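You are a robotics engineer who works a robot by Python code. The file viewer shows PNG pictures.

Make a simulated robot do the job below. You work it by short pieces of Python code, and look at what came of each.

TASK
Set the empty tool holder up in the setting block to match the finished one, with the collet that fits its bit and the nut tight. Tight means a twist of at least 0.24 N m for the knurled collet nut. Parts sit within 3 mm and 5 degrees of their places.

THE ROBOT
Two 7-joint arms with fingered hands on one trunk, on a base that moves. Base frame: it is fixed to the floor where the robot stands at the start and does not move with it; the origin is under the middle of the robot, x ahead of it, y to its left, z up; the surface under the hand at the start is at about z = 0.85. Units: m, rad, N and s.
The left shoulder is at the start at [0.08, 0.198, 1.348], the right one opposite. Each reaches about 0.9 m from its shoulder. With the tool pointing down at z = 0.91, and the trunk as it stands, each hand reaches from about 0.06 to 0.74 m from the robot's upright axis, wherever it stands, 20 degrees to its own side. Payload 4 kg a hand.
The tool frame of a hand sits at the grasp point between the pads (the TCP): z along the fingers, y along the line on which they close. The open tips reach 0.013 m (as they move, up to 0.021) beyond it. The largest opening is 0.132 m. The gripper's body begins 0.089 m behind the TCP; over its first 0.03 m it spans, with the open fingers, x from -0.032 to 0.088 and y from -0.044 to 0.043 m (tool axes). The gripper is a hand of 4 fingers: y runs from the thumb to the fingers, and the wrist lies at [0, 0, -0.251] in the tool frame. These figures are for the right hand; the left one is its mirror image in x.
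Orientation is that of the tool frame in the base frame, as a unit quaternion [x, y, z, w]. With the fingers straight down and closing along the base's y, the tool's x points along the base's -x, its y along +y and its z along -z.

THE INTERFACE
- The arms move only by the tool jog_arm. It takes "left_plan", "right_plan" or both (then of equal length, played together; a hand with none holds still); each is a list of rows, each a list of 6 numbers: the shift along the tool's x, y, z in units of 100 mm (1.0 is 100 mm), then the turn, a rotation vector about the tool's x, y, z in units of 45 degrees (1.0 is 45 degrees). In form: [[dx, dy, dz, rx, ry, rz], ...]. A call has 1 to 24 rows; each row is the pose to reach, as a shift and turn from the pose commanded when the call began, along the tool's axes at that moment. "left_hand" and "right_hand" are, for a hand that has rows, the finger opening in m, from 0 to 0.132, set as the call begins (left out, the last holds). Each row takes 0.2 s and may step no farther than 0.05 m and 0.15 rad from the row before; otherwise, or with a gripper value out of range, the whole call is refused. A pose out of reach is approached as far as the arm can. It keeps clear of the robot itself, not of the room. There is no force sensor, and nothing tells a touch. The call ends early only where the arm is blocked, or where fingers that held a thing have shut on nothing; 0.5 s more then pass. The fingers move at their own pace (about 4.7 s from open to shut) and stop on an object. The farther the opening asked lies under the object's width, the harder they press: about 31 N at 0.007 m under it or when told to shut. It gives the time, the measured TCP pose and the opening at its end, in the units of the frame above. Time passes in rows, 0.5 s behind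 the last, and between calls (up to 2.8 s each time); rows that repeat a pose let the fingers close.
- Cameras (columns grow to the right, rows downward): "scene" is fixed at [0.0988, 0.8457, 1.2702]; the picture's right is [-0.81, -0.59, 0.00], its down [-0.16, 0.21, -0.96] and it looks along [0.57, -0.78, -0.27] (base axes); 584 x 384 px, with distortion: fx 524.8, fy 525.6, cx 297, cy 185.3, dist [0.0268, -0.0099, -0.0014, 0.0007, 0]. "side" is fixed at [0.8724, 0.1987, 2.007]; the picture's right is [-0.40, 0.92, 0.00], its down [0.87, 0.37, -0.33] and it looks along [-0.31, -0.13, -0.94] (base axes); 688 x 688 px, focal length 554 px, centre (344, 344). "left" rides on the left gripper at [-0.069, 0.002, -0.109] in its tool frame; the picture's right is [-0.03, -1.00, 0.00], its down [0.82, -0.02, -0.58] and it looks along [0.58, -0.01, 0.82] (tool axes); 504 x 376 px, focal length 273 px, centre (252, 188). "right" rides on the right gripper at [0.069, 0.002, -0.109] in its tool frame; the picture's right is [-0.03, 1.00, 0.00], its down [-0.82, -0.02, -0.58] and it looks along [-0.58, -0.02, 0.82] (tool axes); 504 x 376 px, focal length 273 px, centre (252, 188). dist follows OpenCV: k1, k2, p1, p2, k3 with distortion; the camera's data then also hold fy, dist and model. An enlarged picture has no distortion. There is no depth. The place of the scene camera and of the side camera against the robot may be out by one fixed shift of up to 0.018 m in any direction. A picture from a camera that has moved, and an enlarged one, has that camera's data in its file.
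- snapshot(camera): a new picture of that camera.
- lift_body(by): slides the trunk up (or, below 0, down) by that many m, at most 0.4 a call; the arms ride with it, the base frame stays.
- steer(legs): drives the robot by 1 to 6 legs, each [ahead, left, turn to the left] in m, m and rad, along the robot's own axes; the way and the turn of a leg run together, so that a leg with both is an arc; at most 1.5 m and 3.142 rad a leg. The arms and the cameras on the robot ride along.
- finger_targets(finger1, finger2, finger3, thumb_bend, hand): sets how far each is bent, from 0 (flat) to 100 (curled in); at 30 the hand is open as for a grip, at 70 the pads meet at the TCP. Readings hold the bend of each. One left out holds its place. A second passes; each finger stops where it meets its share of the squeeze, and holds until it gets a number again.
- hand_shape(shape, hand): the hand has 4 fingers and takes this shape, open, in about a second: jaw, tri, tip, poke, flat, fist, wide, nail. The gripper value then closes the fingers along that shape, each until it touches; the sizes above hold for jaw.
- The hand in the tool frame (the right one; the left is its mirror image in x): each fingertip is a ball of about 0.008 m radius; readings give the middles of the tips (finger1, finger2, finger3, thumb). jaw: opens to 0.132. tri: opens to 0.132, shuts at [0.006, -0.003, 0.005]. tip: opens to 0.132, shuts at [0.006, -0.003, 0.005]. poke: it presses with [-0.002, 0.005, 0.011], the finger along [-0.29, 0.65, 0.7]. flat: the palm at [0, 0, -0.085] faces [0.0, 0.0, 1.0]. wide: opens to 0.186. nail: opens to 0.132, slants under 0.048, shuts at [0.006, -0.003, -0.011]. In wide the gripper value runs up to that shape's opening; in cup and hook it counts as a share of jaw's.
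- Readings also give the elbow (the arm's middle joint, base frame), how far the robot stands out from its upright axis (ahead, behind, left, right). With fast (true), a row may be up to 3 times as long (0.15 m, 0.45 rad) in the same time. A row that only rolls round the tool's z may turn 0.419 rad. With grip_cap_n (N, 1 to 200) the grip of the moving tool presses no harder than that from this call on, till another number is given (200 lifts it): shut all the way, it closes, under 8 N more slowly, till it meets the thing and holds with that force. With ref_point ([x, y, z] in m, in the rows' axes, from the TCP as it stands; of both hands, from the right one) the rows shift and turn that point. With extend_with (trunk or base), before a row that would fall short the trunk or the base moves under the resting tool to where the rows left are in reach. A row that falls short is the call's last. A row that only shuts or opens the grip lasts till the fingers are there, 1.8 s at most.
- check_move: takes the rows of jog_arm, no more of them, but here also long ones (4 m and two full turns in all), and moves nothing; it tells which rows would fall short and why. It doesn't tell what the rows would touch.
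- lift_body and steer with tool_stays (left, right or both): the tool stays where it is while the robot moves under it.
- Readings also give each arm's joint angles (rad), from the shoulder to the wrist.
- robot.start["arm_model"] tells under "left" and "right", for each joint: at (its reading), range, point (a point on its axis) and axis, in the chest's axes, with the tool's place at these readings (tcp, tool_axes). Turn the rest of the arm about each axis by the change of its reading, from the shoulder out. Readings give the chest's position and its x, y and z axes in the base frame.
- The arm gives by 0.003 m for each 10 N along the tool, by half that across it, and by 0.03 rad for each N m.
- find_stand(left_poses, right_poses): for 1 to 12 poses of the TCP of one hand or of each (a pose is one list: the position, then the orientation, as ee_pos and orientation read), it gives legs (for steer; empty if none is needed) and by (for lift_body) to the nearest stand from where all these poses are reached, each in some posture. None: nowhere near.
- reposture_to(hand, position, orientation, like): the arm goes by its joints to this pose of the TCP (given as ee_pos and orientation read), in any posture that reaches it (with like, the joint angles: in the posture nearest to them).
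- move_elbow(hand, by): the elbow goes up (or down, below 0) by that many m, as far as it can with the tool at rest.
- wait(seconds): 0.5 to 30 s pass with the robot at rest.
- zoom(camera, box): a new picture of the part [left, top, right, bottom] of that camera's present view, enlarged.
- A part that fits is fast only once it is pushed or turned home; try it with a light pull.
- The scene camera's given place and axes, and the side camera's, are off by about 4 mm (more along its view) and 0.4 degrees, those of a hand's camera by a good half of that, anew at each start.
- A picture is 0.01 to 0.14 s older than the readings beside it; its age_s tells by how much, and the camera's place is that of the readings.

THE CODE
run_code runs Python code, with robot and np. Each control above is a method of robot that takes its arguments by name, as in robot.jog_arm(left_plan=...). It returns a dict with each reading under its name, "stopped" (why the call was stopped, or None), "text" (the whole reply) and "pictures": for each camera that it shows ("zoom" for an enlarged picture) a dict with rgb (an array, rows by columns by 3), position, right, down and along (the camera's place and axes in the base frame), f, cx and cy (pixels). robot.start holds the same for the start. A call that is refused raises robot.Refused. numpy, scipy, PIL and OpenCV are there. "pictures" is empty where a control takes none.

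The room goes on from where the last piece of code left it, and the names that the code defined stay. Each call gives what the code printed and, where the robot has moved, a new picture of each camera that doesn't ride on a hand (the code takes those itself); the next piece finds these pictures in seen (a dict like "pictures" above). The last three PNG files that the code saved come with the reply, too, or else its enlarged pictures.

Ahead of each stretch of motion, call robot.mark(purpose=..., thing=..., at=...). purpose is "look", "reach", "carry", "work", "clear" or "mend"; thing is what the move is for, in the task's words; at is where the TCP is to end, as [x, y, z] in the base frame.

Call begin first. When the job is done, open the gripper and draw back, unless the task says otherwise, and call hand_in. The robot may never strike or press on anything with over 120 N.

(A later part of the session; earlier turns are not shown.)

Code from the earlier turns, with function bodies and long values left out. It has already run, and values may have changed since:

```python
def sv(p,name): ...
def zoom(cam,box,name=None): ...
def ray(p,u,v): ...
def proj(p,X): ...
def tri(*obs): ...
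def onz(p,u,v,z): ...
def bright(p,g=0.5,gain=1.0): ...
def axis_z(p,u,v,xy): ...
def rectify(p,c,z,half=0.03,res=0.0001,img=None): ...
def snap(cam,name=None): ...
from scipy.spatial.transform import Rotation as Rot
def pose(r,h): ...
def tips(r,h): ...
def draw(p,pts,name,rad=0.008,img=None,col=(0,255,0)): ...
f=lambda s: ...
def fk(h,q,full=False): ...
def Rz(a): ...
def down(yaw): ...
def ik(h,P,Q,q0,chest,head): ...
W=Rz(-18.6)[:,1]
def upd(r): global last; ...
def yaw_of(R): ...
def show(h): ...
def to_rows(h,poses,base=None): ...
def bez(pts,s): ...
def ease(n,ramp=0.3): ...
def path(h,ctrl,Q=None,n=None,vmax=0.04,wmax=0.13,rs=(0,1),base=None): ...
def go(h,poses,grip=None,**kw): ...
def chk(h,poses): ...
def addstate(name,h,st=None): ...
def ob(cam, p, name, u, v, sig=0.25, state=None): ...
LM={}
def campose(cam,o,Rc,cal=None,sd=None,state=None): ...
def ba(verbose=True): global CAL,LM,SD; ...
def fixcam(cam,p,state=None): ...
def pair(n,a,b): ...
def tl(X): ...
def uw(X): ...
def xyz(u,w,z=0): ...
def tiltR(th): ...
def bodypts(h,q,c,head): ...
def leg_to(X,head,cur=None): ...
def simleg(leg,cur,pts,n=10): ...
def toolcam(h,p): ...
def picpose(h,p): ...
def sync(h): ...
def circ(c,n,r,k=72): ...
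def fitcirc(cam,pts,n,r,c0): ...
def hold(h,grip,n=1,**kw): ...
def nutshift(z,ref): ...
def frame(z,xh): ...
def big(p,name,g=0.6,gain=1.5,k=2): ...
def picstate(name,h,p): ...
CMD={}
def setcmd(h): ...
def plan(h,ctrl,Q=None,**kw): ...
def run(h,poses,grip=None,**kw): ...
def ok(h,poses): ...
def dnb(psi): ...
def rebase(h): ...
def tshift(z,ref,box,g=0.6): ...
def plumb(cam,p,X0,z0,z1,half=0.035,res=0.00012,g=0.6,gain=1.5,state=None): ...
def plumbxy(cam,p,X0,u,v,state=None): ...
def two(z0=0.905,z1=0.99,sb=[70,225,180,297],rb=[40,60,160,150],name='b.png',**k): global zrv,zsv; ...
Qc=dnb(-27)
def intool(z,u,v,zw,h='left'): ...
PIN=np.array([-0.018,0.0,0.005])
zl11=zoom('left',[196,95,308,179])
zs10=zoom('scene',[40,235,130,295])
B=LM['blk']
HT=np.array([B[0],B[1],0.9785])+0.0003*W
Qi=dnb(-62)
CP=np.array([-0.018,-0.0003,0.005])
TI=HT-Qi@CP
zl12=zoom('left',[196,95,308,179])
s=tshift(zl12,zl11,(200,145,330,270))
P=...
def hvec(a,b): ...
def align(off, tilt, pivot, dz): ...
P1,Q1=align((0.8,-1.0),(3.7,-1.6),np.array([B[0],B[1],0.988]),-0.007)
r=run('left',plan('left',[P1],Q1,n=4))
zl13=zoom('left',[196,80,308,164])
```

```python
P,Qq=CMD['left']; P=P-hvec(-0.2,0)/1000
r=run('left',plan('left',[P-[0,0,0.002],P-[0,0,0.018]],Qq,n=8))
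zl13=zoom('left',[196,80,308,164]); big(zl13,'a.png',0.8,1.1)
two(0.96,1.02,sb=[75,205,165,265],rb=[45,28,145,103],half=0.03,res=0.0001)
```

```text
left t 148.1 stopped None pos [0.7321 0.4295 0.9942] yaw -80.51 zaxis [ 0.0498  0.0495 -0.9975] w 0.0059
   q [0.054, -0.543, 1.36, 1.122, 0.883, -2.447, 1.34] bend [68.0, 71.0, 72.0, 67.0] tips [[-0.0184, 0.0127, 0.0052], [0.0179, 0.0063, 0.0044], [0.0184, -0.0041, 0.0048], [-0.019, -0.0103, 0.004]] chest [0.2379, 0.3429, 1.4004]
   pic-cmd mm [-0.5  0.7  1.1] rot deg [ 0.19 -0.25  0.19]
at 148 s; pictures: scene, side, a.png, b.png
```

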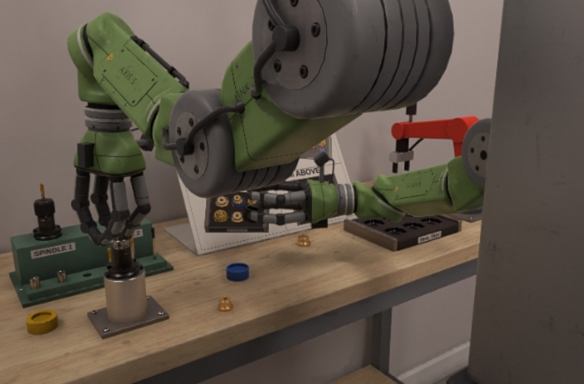

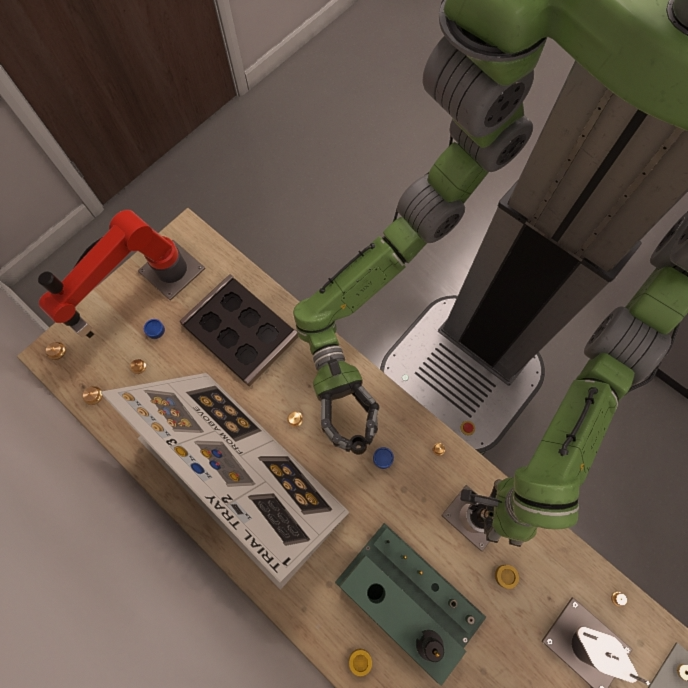

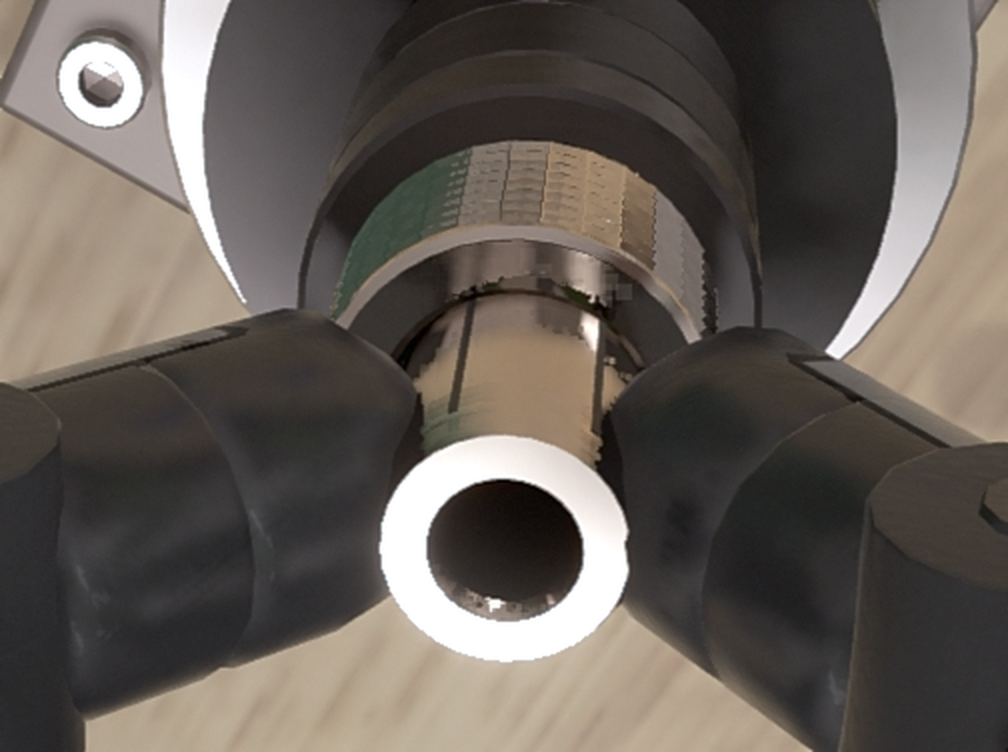

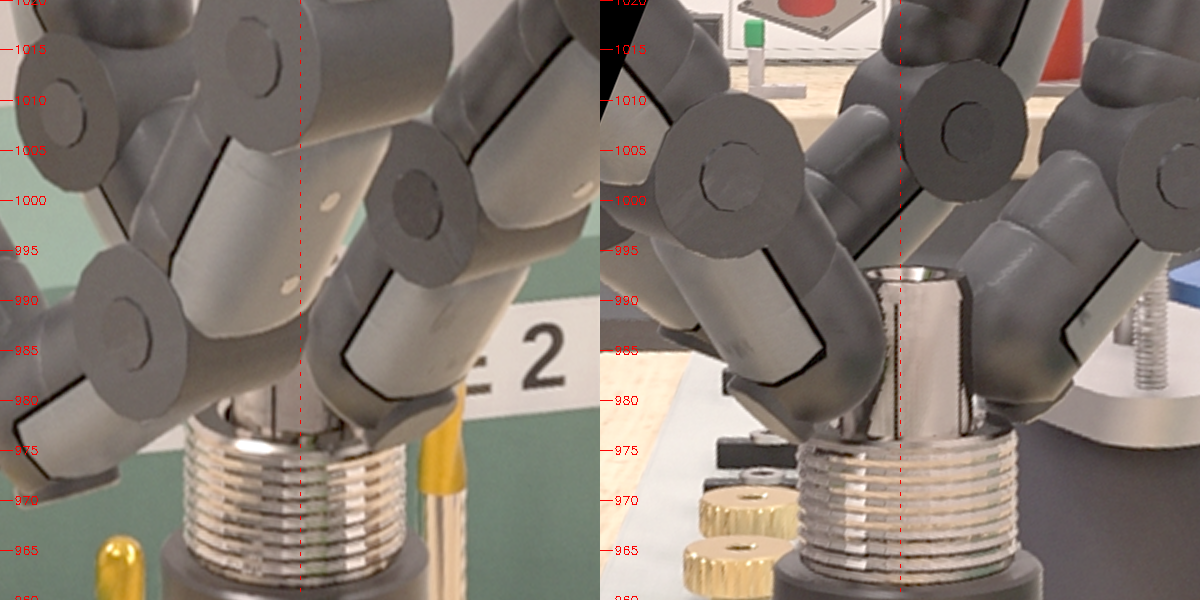

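```python
P,Qq=CMD['left']
robot.mark(purpose='clear',thing='collet that fits the bit',at=[float(P[0]),float(P[1]),float(P[2]+0.002)])
r=run('left',[(P+[0,0,0.001],Qq),(P+[0,0,0.002],Qq),(P+[0,0,0.002],Qq)],grip=0.024)
zl13=zoom('left',[196,80,308,164]); big(zl13,'a.png',0.8,1.1)
two(0.96,1.02,sb=[75,205,165,265],rb=[45,28,145,103],half=0.03,res=0.0001)
```

```text
left t 149.2 stopped None pos [0.7318 0.4296 0.9935] yaw -80.45 zaxis [ 0.0457  0.0477 -0.9978] w 0.0218
   q [0.052, -0.543, 1.363, 1.117, 0.885, -2.45, 1.346] bend [63.0, 65.0, 65.0, 62.0] tips [[-0.0189, 0.0194, 0.005], [0.0189, 0.0171, 0.0051], [0.0174, -0.0162, 0.0045], [-0.019, -0.0206, 0.0051]] chest [0.2382, 0.3428, 1.4003]
   pic-cmd mm [-0.2  1.3 -0.7] rot deg [ 0.21 -0.2   0.18]
at 149 s; pictures: scene, side, a.png, b.png
```

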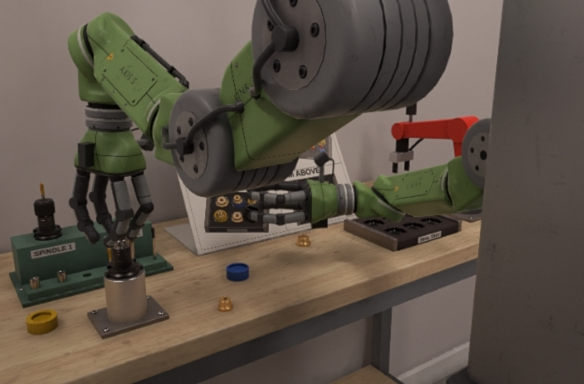

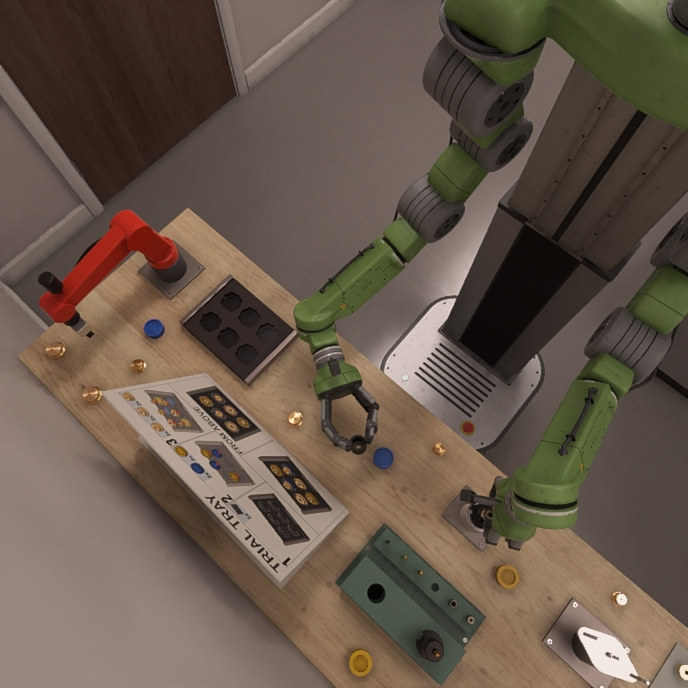

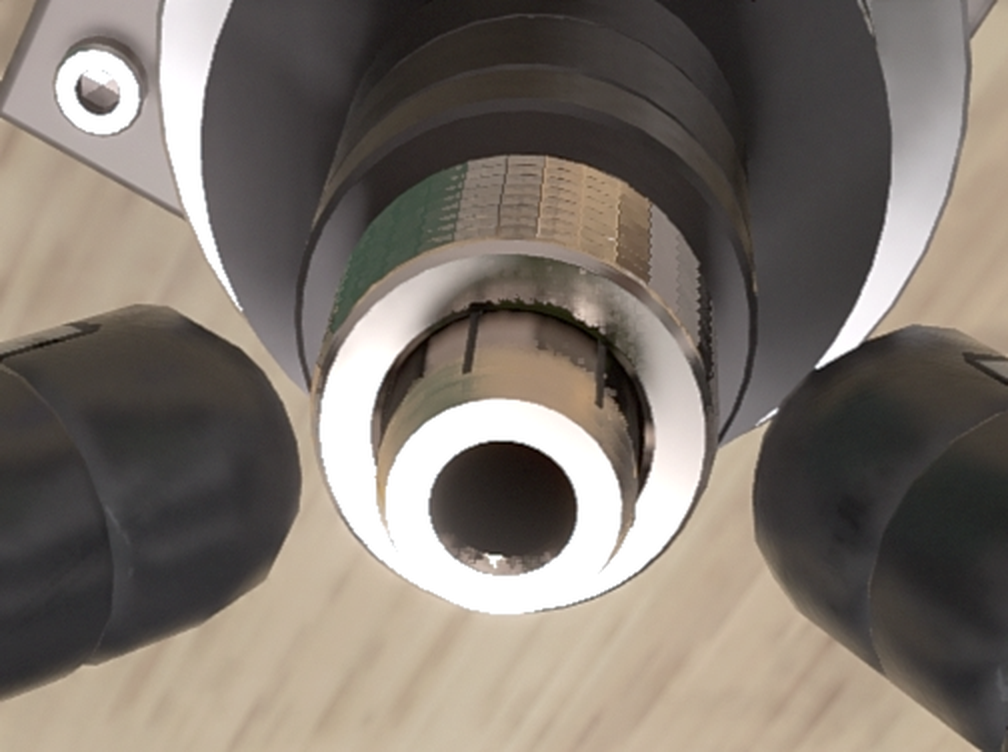

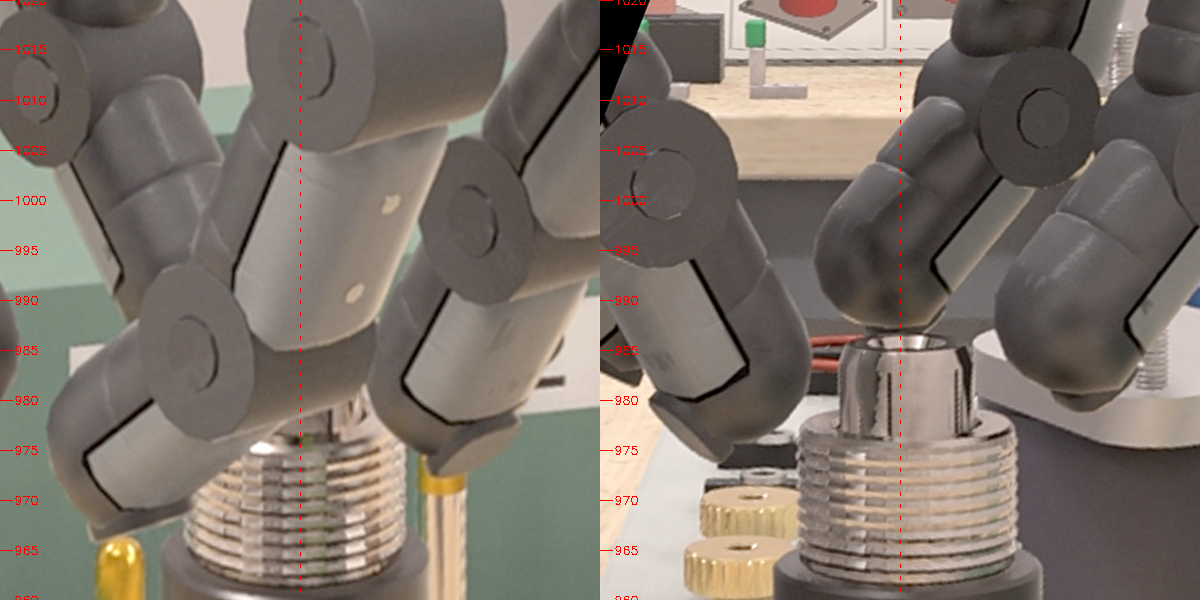

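```python
Bt=(LM['bit_l']*2+LM['hole_l'])/3; Qt=dnb(-32); PIN=np.array([-0.0183,0.0,0.005])
TT=np.array([Bt[0],Bt[1],0.9115])-Qt@PIN
P=CMD['left'][0]
pp=plan('left',[P+[0,0,0.03],P+[0,0,0.035],P*0.5+TT*0.5+[0,0,0.065],[TT[0],TT[1],1.0],[TT[0],TT[1],0.98],[TT[0],TT[1],0.952]],Qt,n=14,rs=(0.15,0.85))
print([uw(p+Qq@PIN).round(3) for p,Qq in pp])
if ok('left',pp):
    robot.mark(purpose='reach',thing='bit',at=[float(v) for v in TT])
    r=run('left',pp,grip=0.019)
    zl14=zoom('left',[196,70,308,154]); big(zl14,'a.png',0.7,1.3)
    two(0.96,1.02,sb=[75,205,165,265],rb=[45,28,145,103],half=0.03,res=0.0001)
    zr16=zoom('right',[190,75,300,157]); big(zr16,'c.png',0.7,1.3)
```

```text
[array([0.566, 0.626, 0.99 ]), array([0.566, 0.626, 0.998]), array([0.571, 0.624, 1.009]), array([0.587, 0.617, 1.013]), array([0.607, 0.609, 1.013]), array([0.627, 0.601, 1.01 ]), array([0.646, 0.593, 1.006]), array([0.666, 0.586, 1.   ]), array([0.684, 0.579, 0.993]), array([0.701, 0.572, 0.982]), array([0.712, 0.568, 0.969]), array([0.715, 0.567, 0.957]), array([0.715, 0.567, 0.949]), array([0.715, 0.567, 0.947])]
every row is in reach
left fingertips at the last pose, as now bent (base frame): [[0.873, 0.322, 0.947], [0.848, 0.348, 0.947], [0.822, 0.327, 0.947], [0.843, 0.296, 0.947]]
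left t 152.5 stopped None pos [0.8458 0.3224 0.9505] yaw -50.57 zaxis [ 0.0009  0.0018 -1.    ] w 0.0189
   q [-0.066, 0.185, 0.984, 0.518, 0.705, -2.079, 1.765] bend [64.0, 64.0, 65.0, 64.0] tips [[-0.0176, 0.0181, 0.0054], [0.0189, 0.0171, 0.0051], [0.0177, -0.0174, 0.005], [-0.0191, -0.0178, 0.0059]] chest [0.2389, 0.3427, 1.4011]
   pic-cmd mm [-0.7  0.5 -2.5] rot deg [0.14 0.06 0.19]
at 152 s; pictures: scene, side, a.png, b.png, c.png
```

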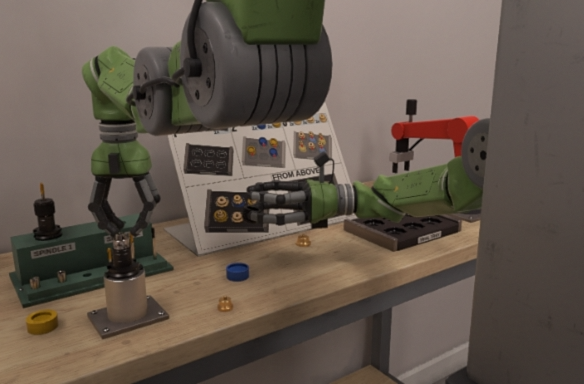

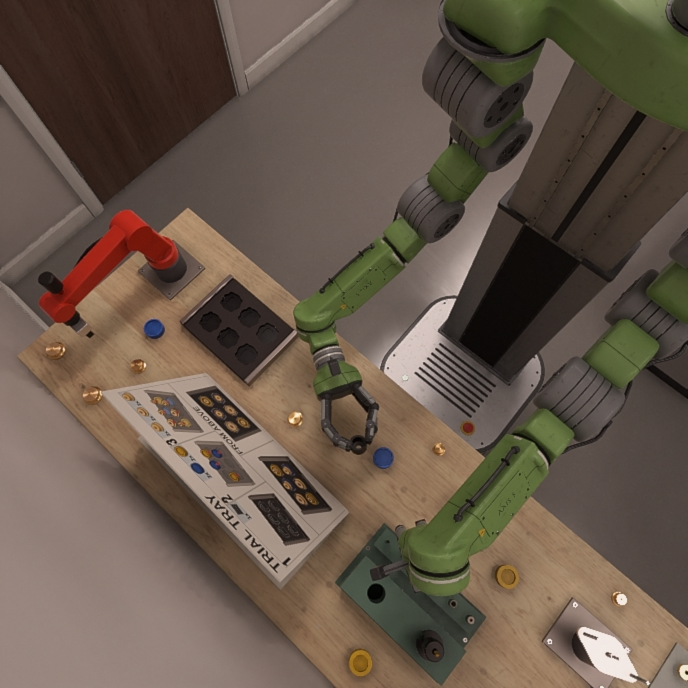

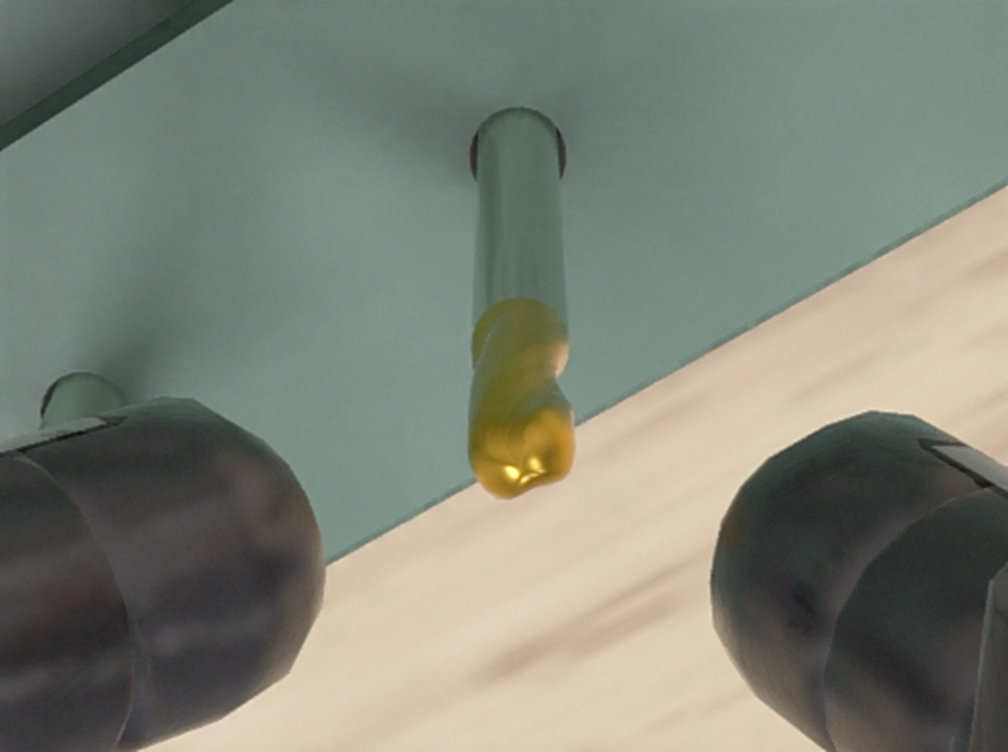

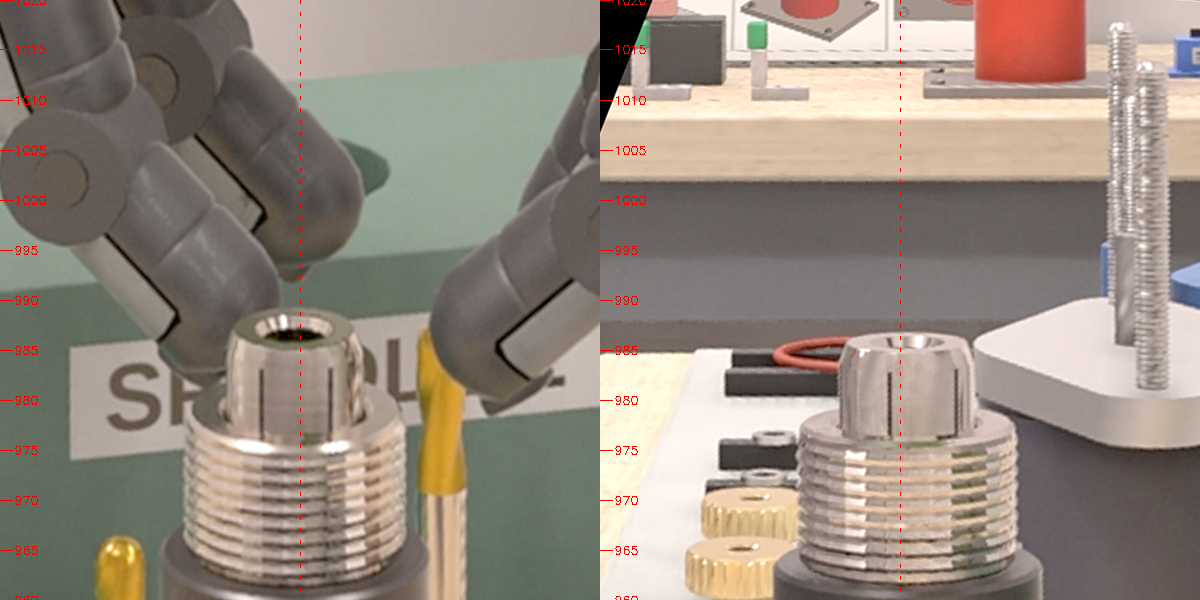

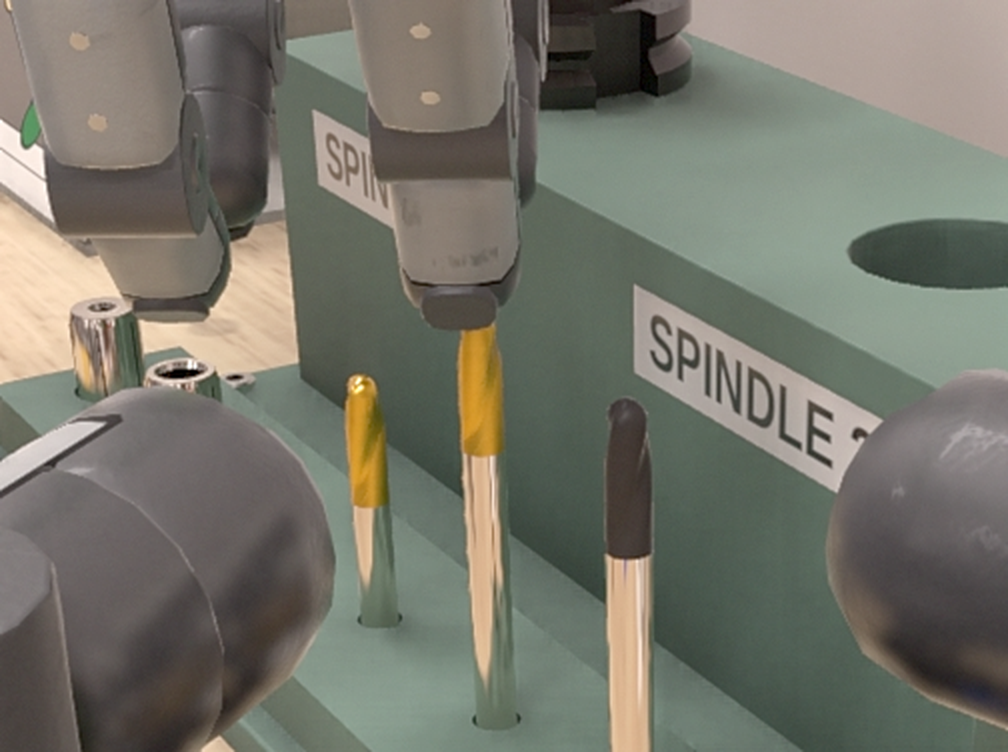

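```python
X1,_=intool(zl14,518/2,155/2,0.8707); X2,_=intool(zl14,520.5/2,346/2,0.9122); X3,_=intool(zl14,522/2,447/2,0.9295); print(X1,X2,X3)
print('pinch px',proj(toolcam('left',zl14),np.array([[-0.018,0.0178,0.0052],[-0.018,-0.0178,0.0052],[-0.018,0,0.0052]]))*2)
PIN=np.array([-0.018,0.0001,0.005])
d=Qt@(X2-PIN); d[2]=0.9105+0.005-picpose('left',zl14)[0][2]-0.0005; print(d)
P=CMD['left'][0]
r=run('left',plan('left',[P+d*[1,1,0.3],P+d],Qt,n=7))
zl15=zoom('left',[196,90,308,174]); big(zl15,'a.png',0.7,1.3)
zr16=zoom('right',[190,75,300,157]); big(zr16,'c.png',0.7,1.3)
```

```text
[-0.0189 -0.0004  0.0787] [-0.0186 -0.0004  0.0372] [-0.0189 -0.0003  0.0199]
pinch px [[165.9898 563.2854]
 [866.7463 578.6687]
 [517.0989 570.9931]]
[ 0.     -0.0008 -0.0345]
left t 154.2 stopped None pos [0.8467 0.3226 0.9179] yaw -50.57 zaxis [ 0.0009  0.0018 -1.    ] w 0.0189
   q [-0.066, 0.209, 0.89, 0.515, 0.646, -1.972, 1.707] bend [64.0, 64.0, 65.0, 64.0] tips [[-0.0176, 0.0181, 0.0054], [0.0189, 0.0171, 0.0051], [0.0177, -0.0174, 0.005], [-0.0191, -0.0178, 0.0059]] chest [0.2388, 0.3427, 1.4011]
   pic-cmd mm [ 0.7 -0.2  0. ] rot deg [0.12 0.02 0.12]
at 154 s; pictures: scene, side, a.png, c.png
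```

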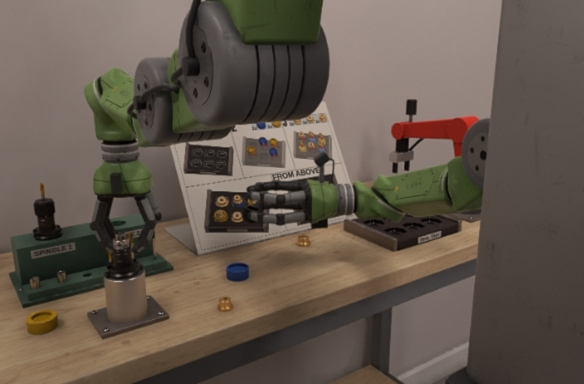

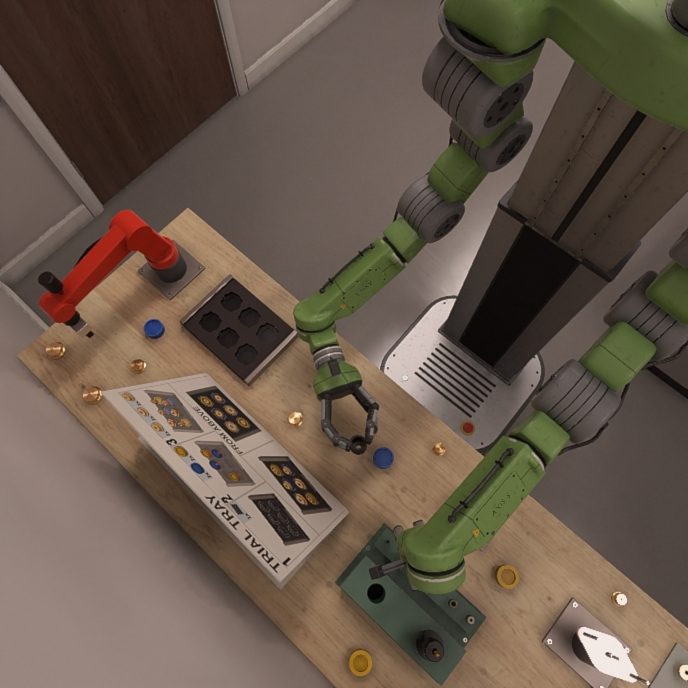

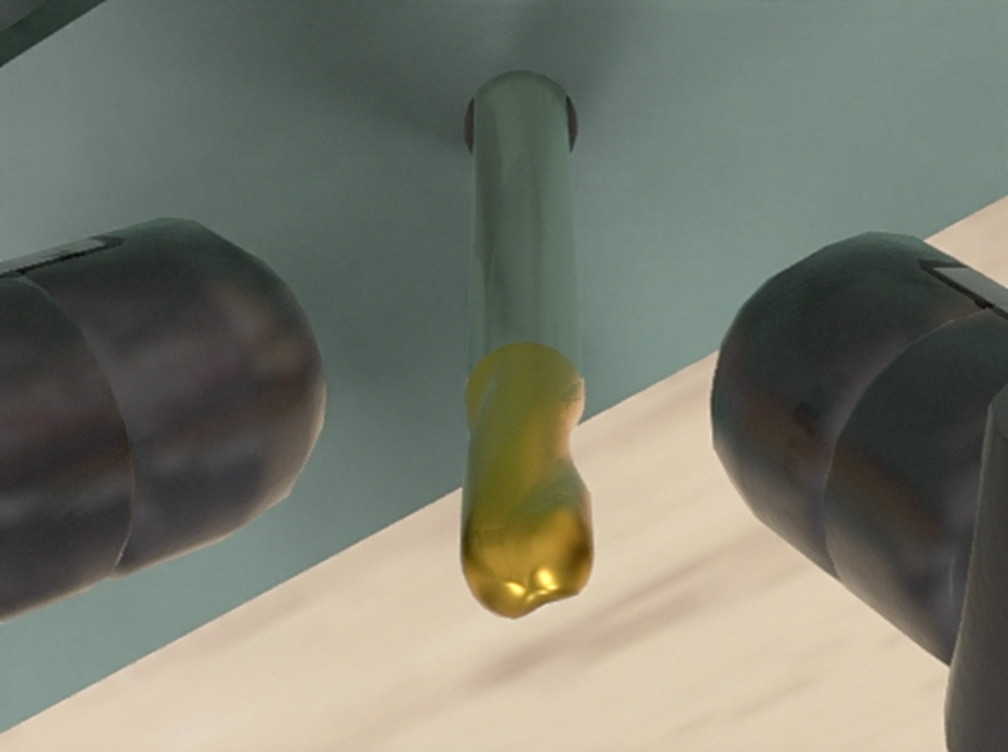

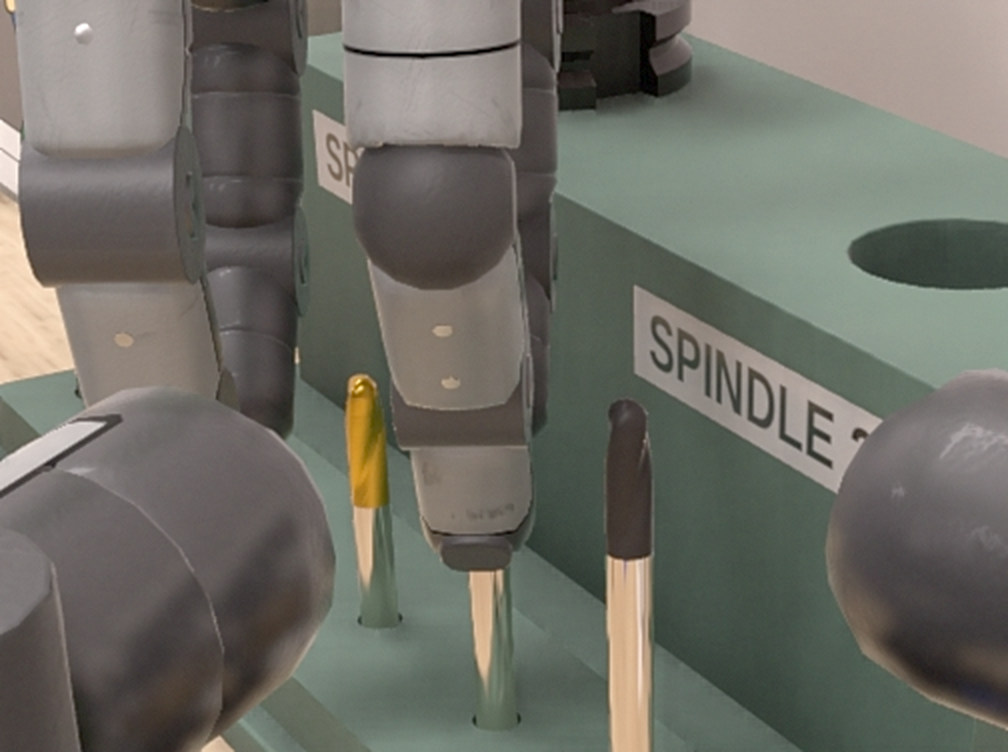

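```python
P=CMD['left'][0]+Qt@np.array([0.0003,-0.0003,0.0015])
r=run('left',[(P,Qt)]*5,grip=0.0,grip_cap_n=8)
zl16=zoom('left',[196,90,308,174]); big(zl16,'a.png',0.7,1.3)
zr16=zoom('right',[190,75,300,157]); big(zr16,'c.png',0.7,1.3)
```

```text
left t 155.7 stopped None pos [0.8454 0.323  0.9141] yaw -50.57 zaxis [ 0.0009  0.0018 -1.    ] w 0.0003
   q [-0.066, 0.204, 0.89, 0.518, 0.644, -1.967, 1.705] bend [69.0, 71.0, 71.0, 70.0] tips [[-0.0171, 0.0091, 0.0049], [0.0172, 0.0045, 0.0049], [0.0185, -0.0058, 0.0037], [-0.0188, -0.0071, 0.0053]] chest [0.2389, 0.3427, 1.4011]
   pic-cmd mm [-1.   1.3 -1. ] rot deg [ 0.22 -0.03  0.15]
at 156 s; pictures: scene, side, a.png, c.png
```

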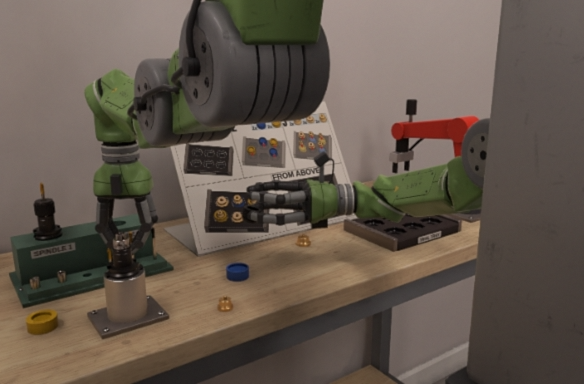

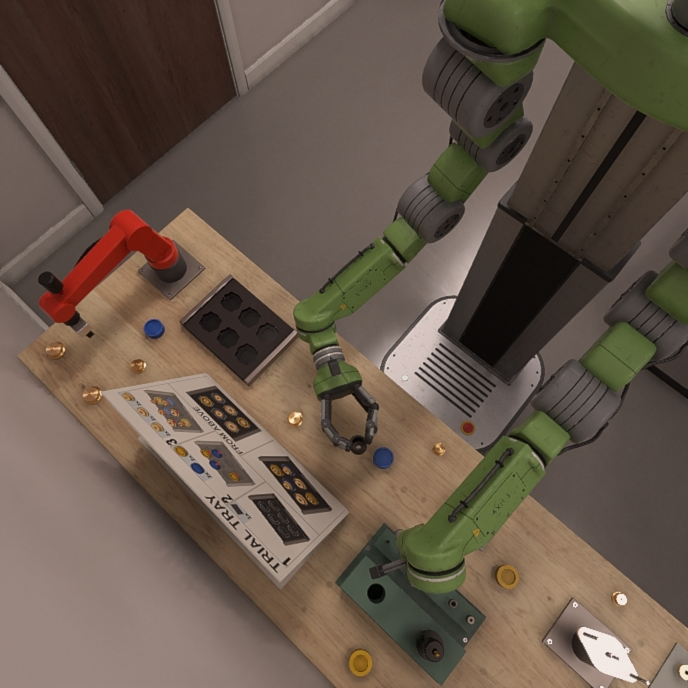

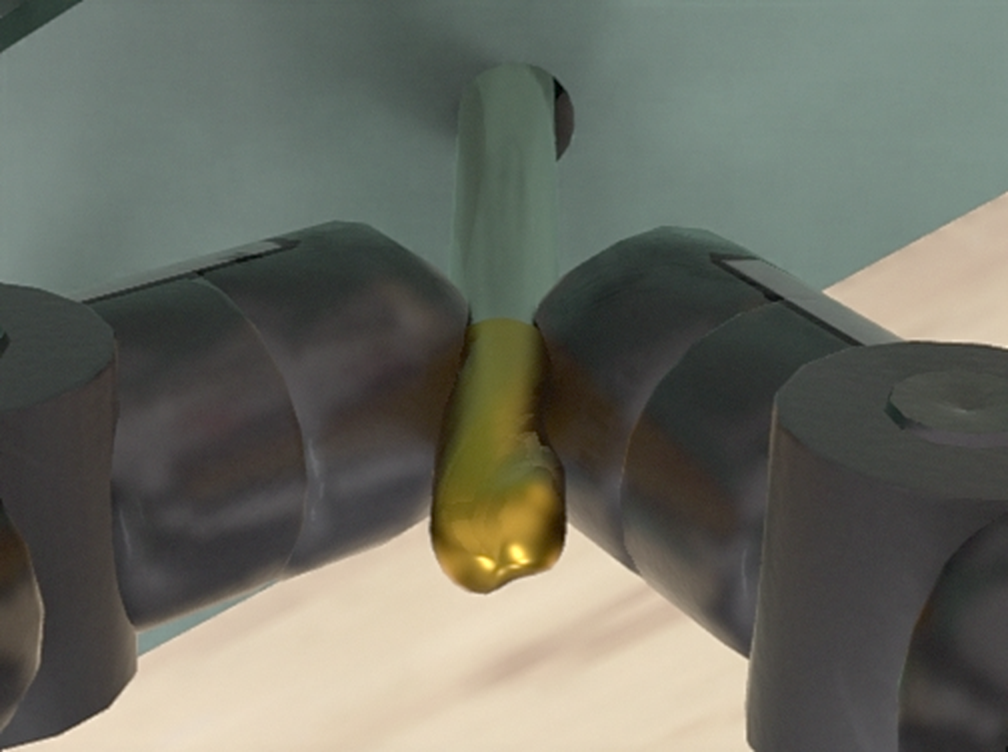

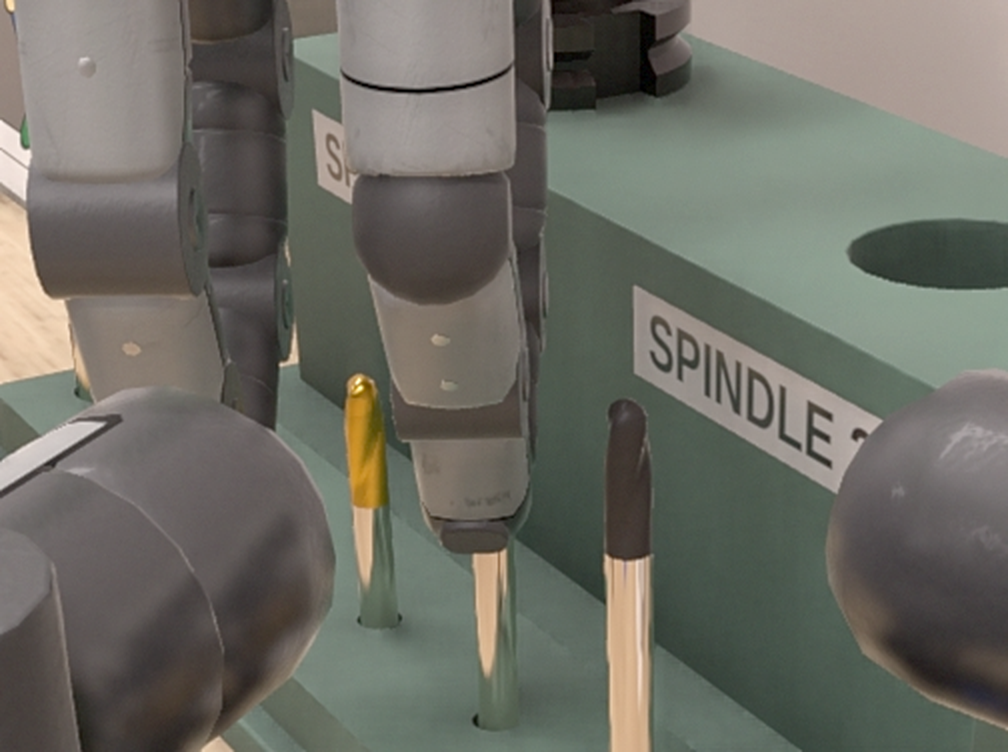

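```python
BP=np.array([-0.0188,0.0005,0.005])
TI=HT-Qi@BP; TI[2]=1.053
robot.mark(purpose='carry',thing='bit',at=[float(TI[0]),float(TI[1]),1.004])
P=CMD['left'][0]
r=run('left',plan('left',[P+[0,0,0.022]],Qt,n=5))
zl17=zoom('left',[196,90,308,174]); s=tshift(zl17,zl16,(210,170,290,300)); print(s); big(zl17,'a.png')
zr16=zoom('right',[190,75,300,157]); big(zr16,'c.png',0.7,1.3)
```

```text
left t 157.0 stopped None pos [0.8458 0.3225 0.9365] yaw -50.57 zaxis [ 0.0009  0.0018 -1.    ] w 0.0003
   q [-0.066, 0.192, 0.953, 0.511, 0.677, -2.03, 1.738] bend [69.0, 71.0, 70.0, 70.0] tips [[-0.0175, 0.0097, 0.0064], [0.0172, 0.0045, 0.0049], [0.0179, -0.0073, 0.0054], [-0.0201, -0.0085, 0.0063]] chest [0.2389, 0.3427, 1.4011]
   pic-cmd mm [ 0.1 -0.6 -1.8] rot deg [ 0.21 -0.01  0.22]
(0, -1, 0.98)
at 157 s; pictures: scene, side, a.png, c.png
```

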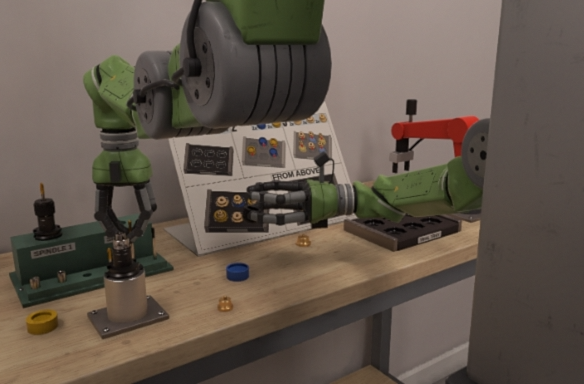

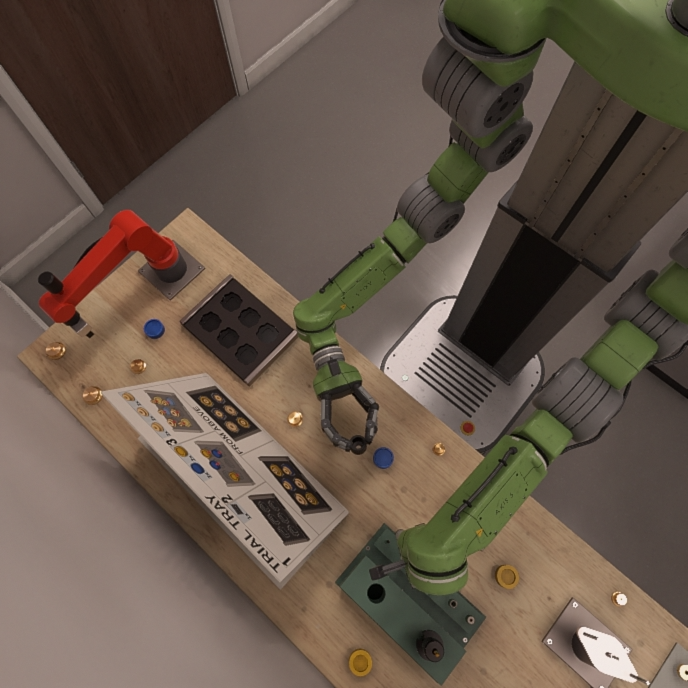

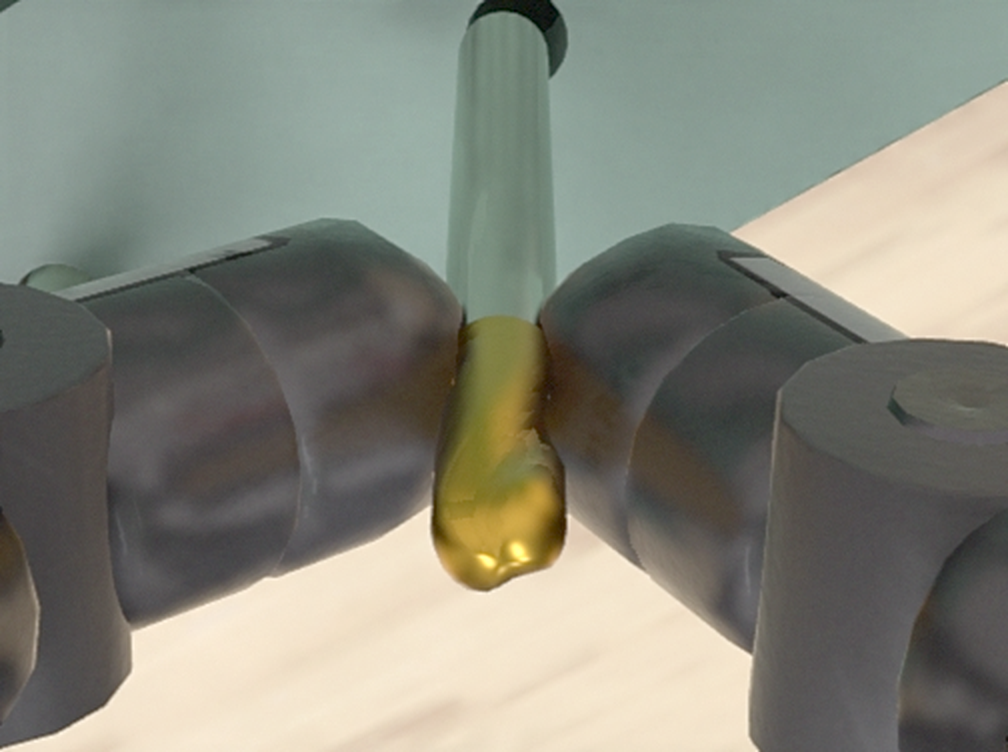

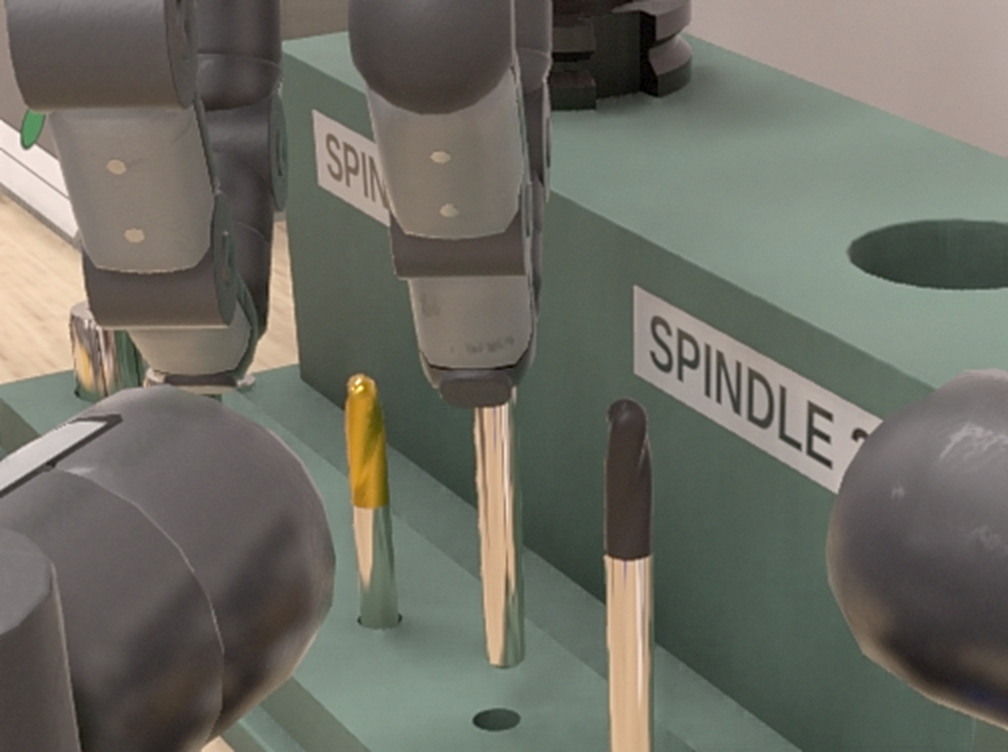

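```python
P=CMD['left'][0]
pp=plan('left',[P+[0,0,0.07],P+[0,0,0.12],P*0.5+TI*0.5+[0,0,0.08],TI+[0,0,0.014],TI+[0,0,0.008],TI],Qi,n=18,rs=(0.2,0.9))
print([uw(p+Qq@PIN).round(3) for p,Qq in pp])
if ok('left',pp):
    r=run('left',pp)
    zl18=zoom('left',[196,70,308,154]); big(zl18,'a.png',0.8,1.1)
    print(tshift(zoom('left',[196,90,308,174]),zl16,(210,170,290,300)))
    two(0.972,1.052,sb=[70,188,170,254],rb=[40,5,160,95],half=0.025,res=0.0001)
```

```text
[array([0.715, 0.566, 0.935]), array([0.715, 0.566, 0.94 ]), array([0.715, 0.566, 0.949]), array([0.714, 0.566, 0.962]), array([0.713, 0.567, 0.978]), array([0.708, 0.568, 0.997]), array([0.7  , 0.571, 1.014]), array([0.688, 0.575, 1.029]), array([0.673, 0.581, 1.041]), array([0.656, 0.588, 1.049]), array([0.638, 0.596, 1.054]), array([0.62 , 0.603, 1.058]), array([0.602, 0.611, 1.059]), array([0.586, 0.617, 1.059]), array([0.575, 0.623, 1.057]), array([0.567, 0.626, 1.054]), array([0.564, 0.628, 1.05 ]), array([0.564, 0.628, 1.048])]
every row is in reach
left fingertips at the last pose, as now bent (base frame): [[0.744, 0.417, 1.047], [0.733, 0.452, 1.048], [0.722, 0.45, 1.048], [0.727, 0.413, 1.047]]
left t 161.1 stopped None pos [0.7306 0.4334 1.0524] yaw -80.59 zaxis [-0.0043  0.0011 -1.    ] w 0.0002
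   q [0.103, -0.581, 1.663, 0.908, 1.1, -2.641, 1.468] bend [69.0, 71.0, 71.0, 70.0] tips [[-0.0181, 0.0089, 0.0054], [0.0172, 0.0045, 0.0049], [0.0177, -0.0065, 0.0041], [-0.0195, -0.0082, 0.0055]] chest [0.2377, 0.3422, 1.4009]
   pic-cmd mm [ 0.3  2.2 -0.7] rot deg [0.09 0.11 0.22]
(3, -2, 0.89)
at 161 s; pictures: scene, side, a.png, b.png
```

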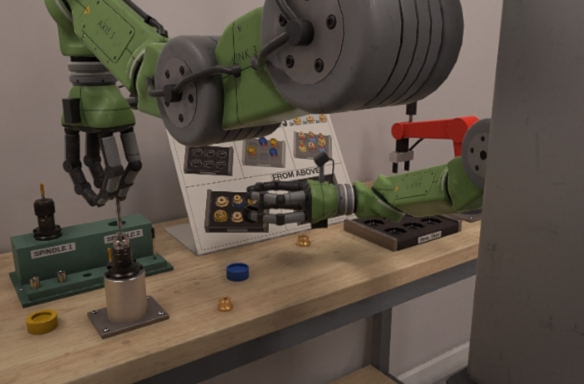

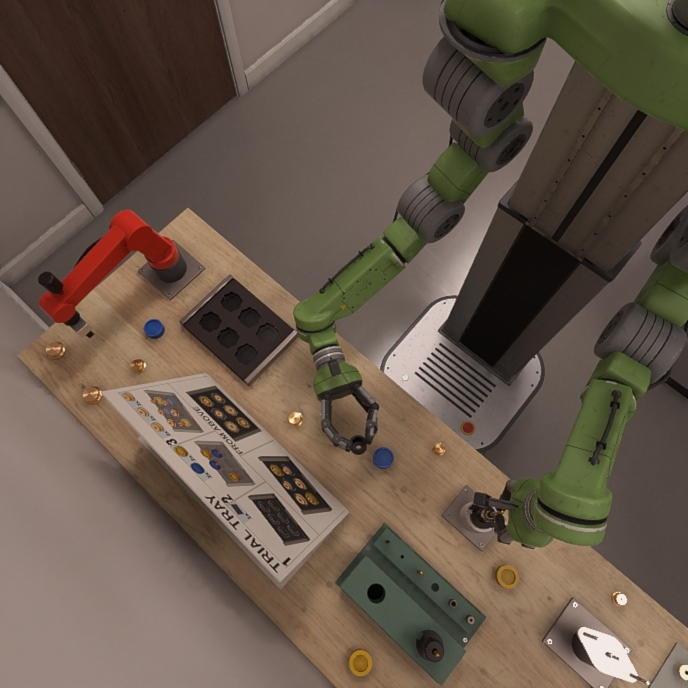

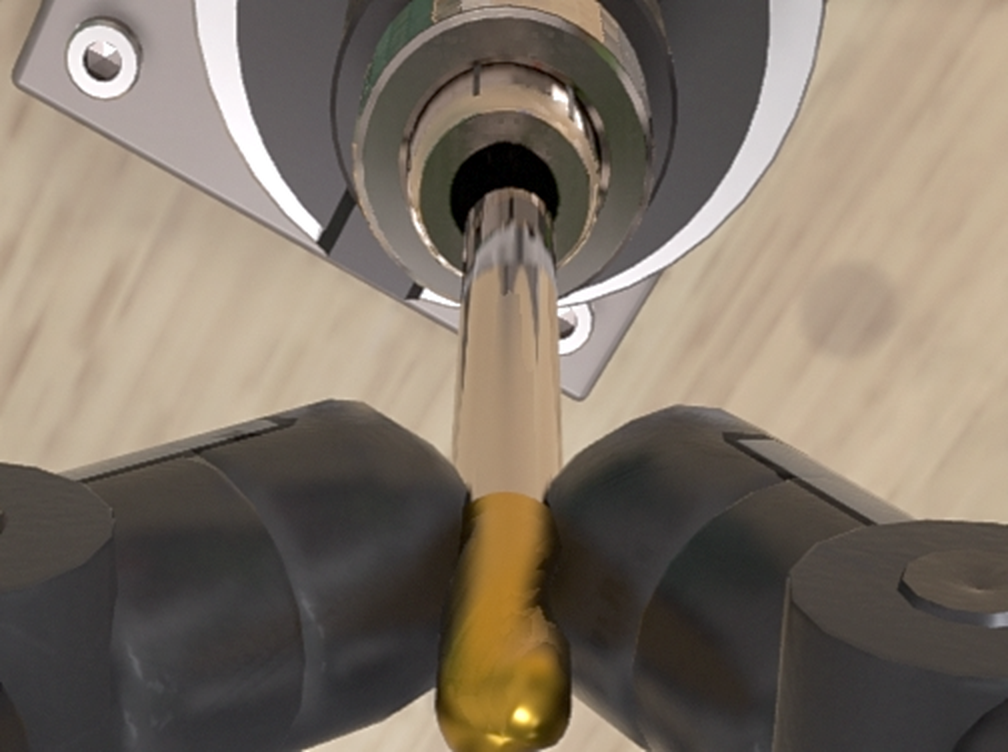

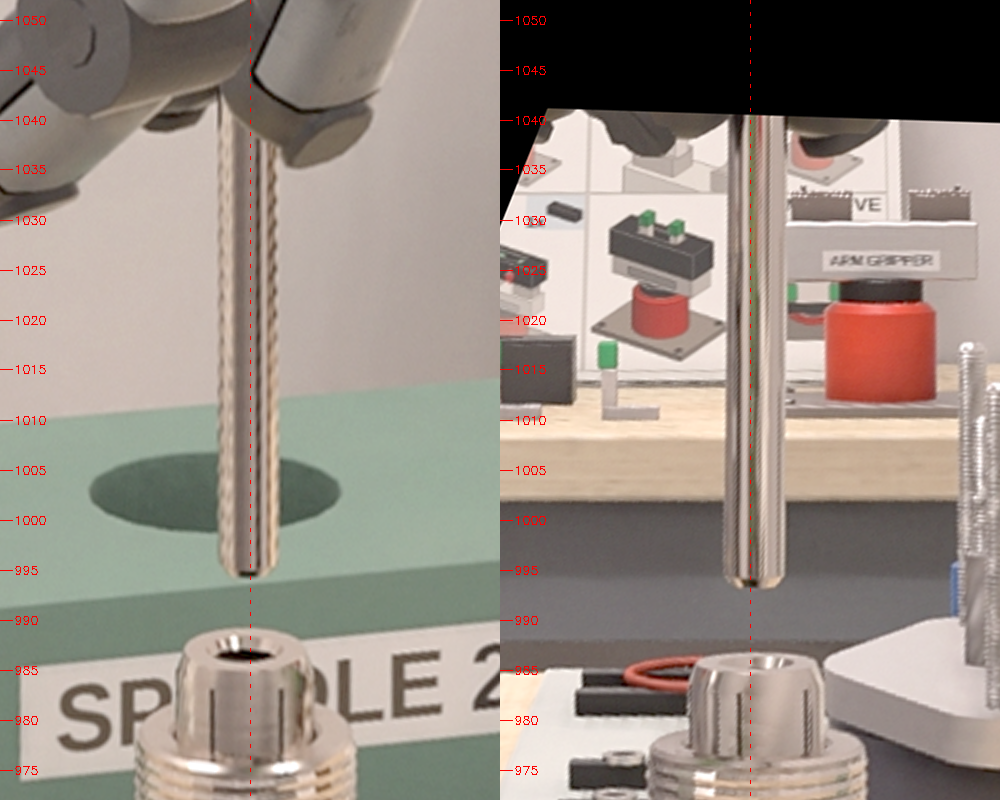

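```python
P,Qq=CMD['left']; P1=P-hvec(0.45,-0.35)/1000-[0,0,0.0058]
r=run('left',plan('left',[P1],Qq,n=3))
zl18=zoom('left',[196,70,308,154]); big(zl18,'a.png',0.8,1.1)
two(0.975,1.01,sb=[85,210,155,256],rb=[60,50,130,102],half=0.014,res=0.00005)
```

```text
left t 162.2 stopped None pos [0.732  0.4344 1.0466] yaw -80.59 zaxis [-0.0043  0.0011 -1.    ] w 0.0002
   q [0.105, -0.576, 1.637, 0.92, 1.086, -2.623, 1.452] bend [69.0, 71.0, 71.0, 70.0] tips [[-0.0181, 0.0089, 0.0054], [0.0172, 0.0045, 0.0049], [0.0177, -0.0065, 0.0041], [-0.0195, -0.0082, 0.0055]] chest [0.2375, 0.3423, 1.4009]
   pic-cmd mm [-1.1 -0.3 -0.6] rot deg [0.08 0.18 0.26]
at 162 s; pictures: scene, side, a.png, b.png
```

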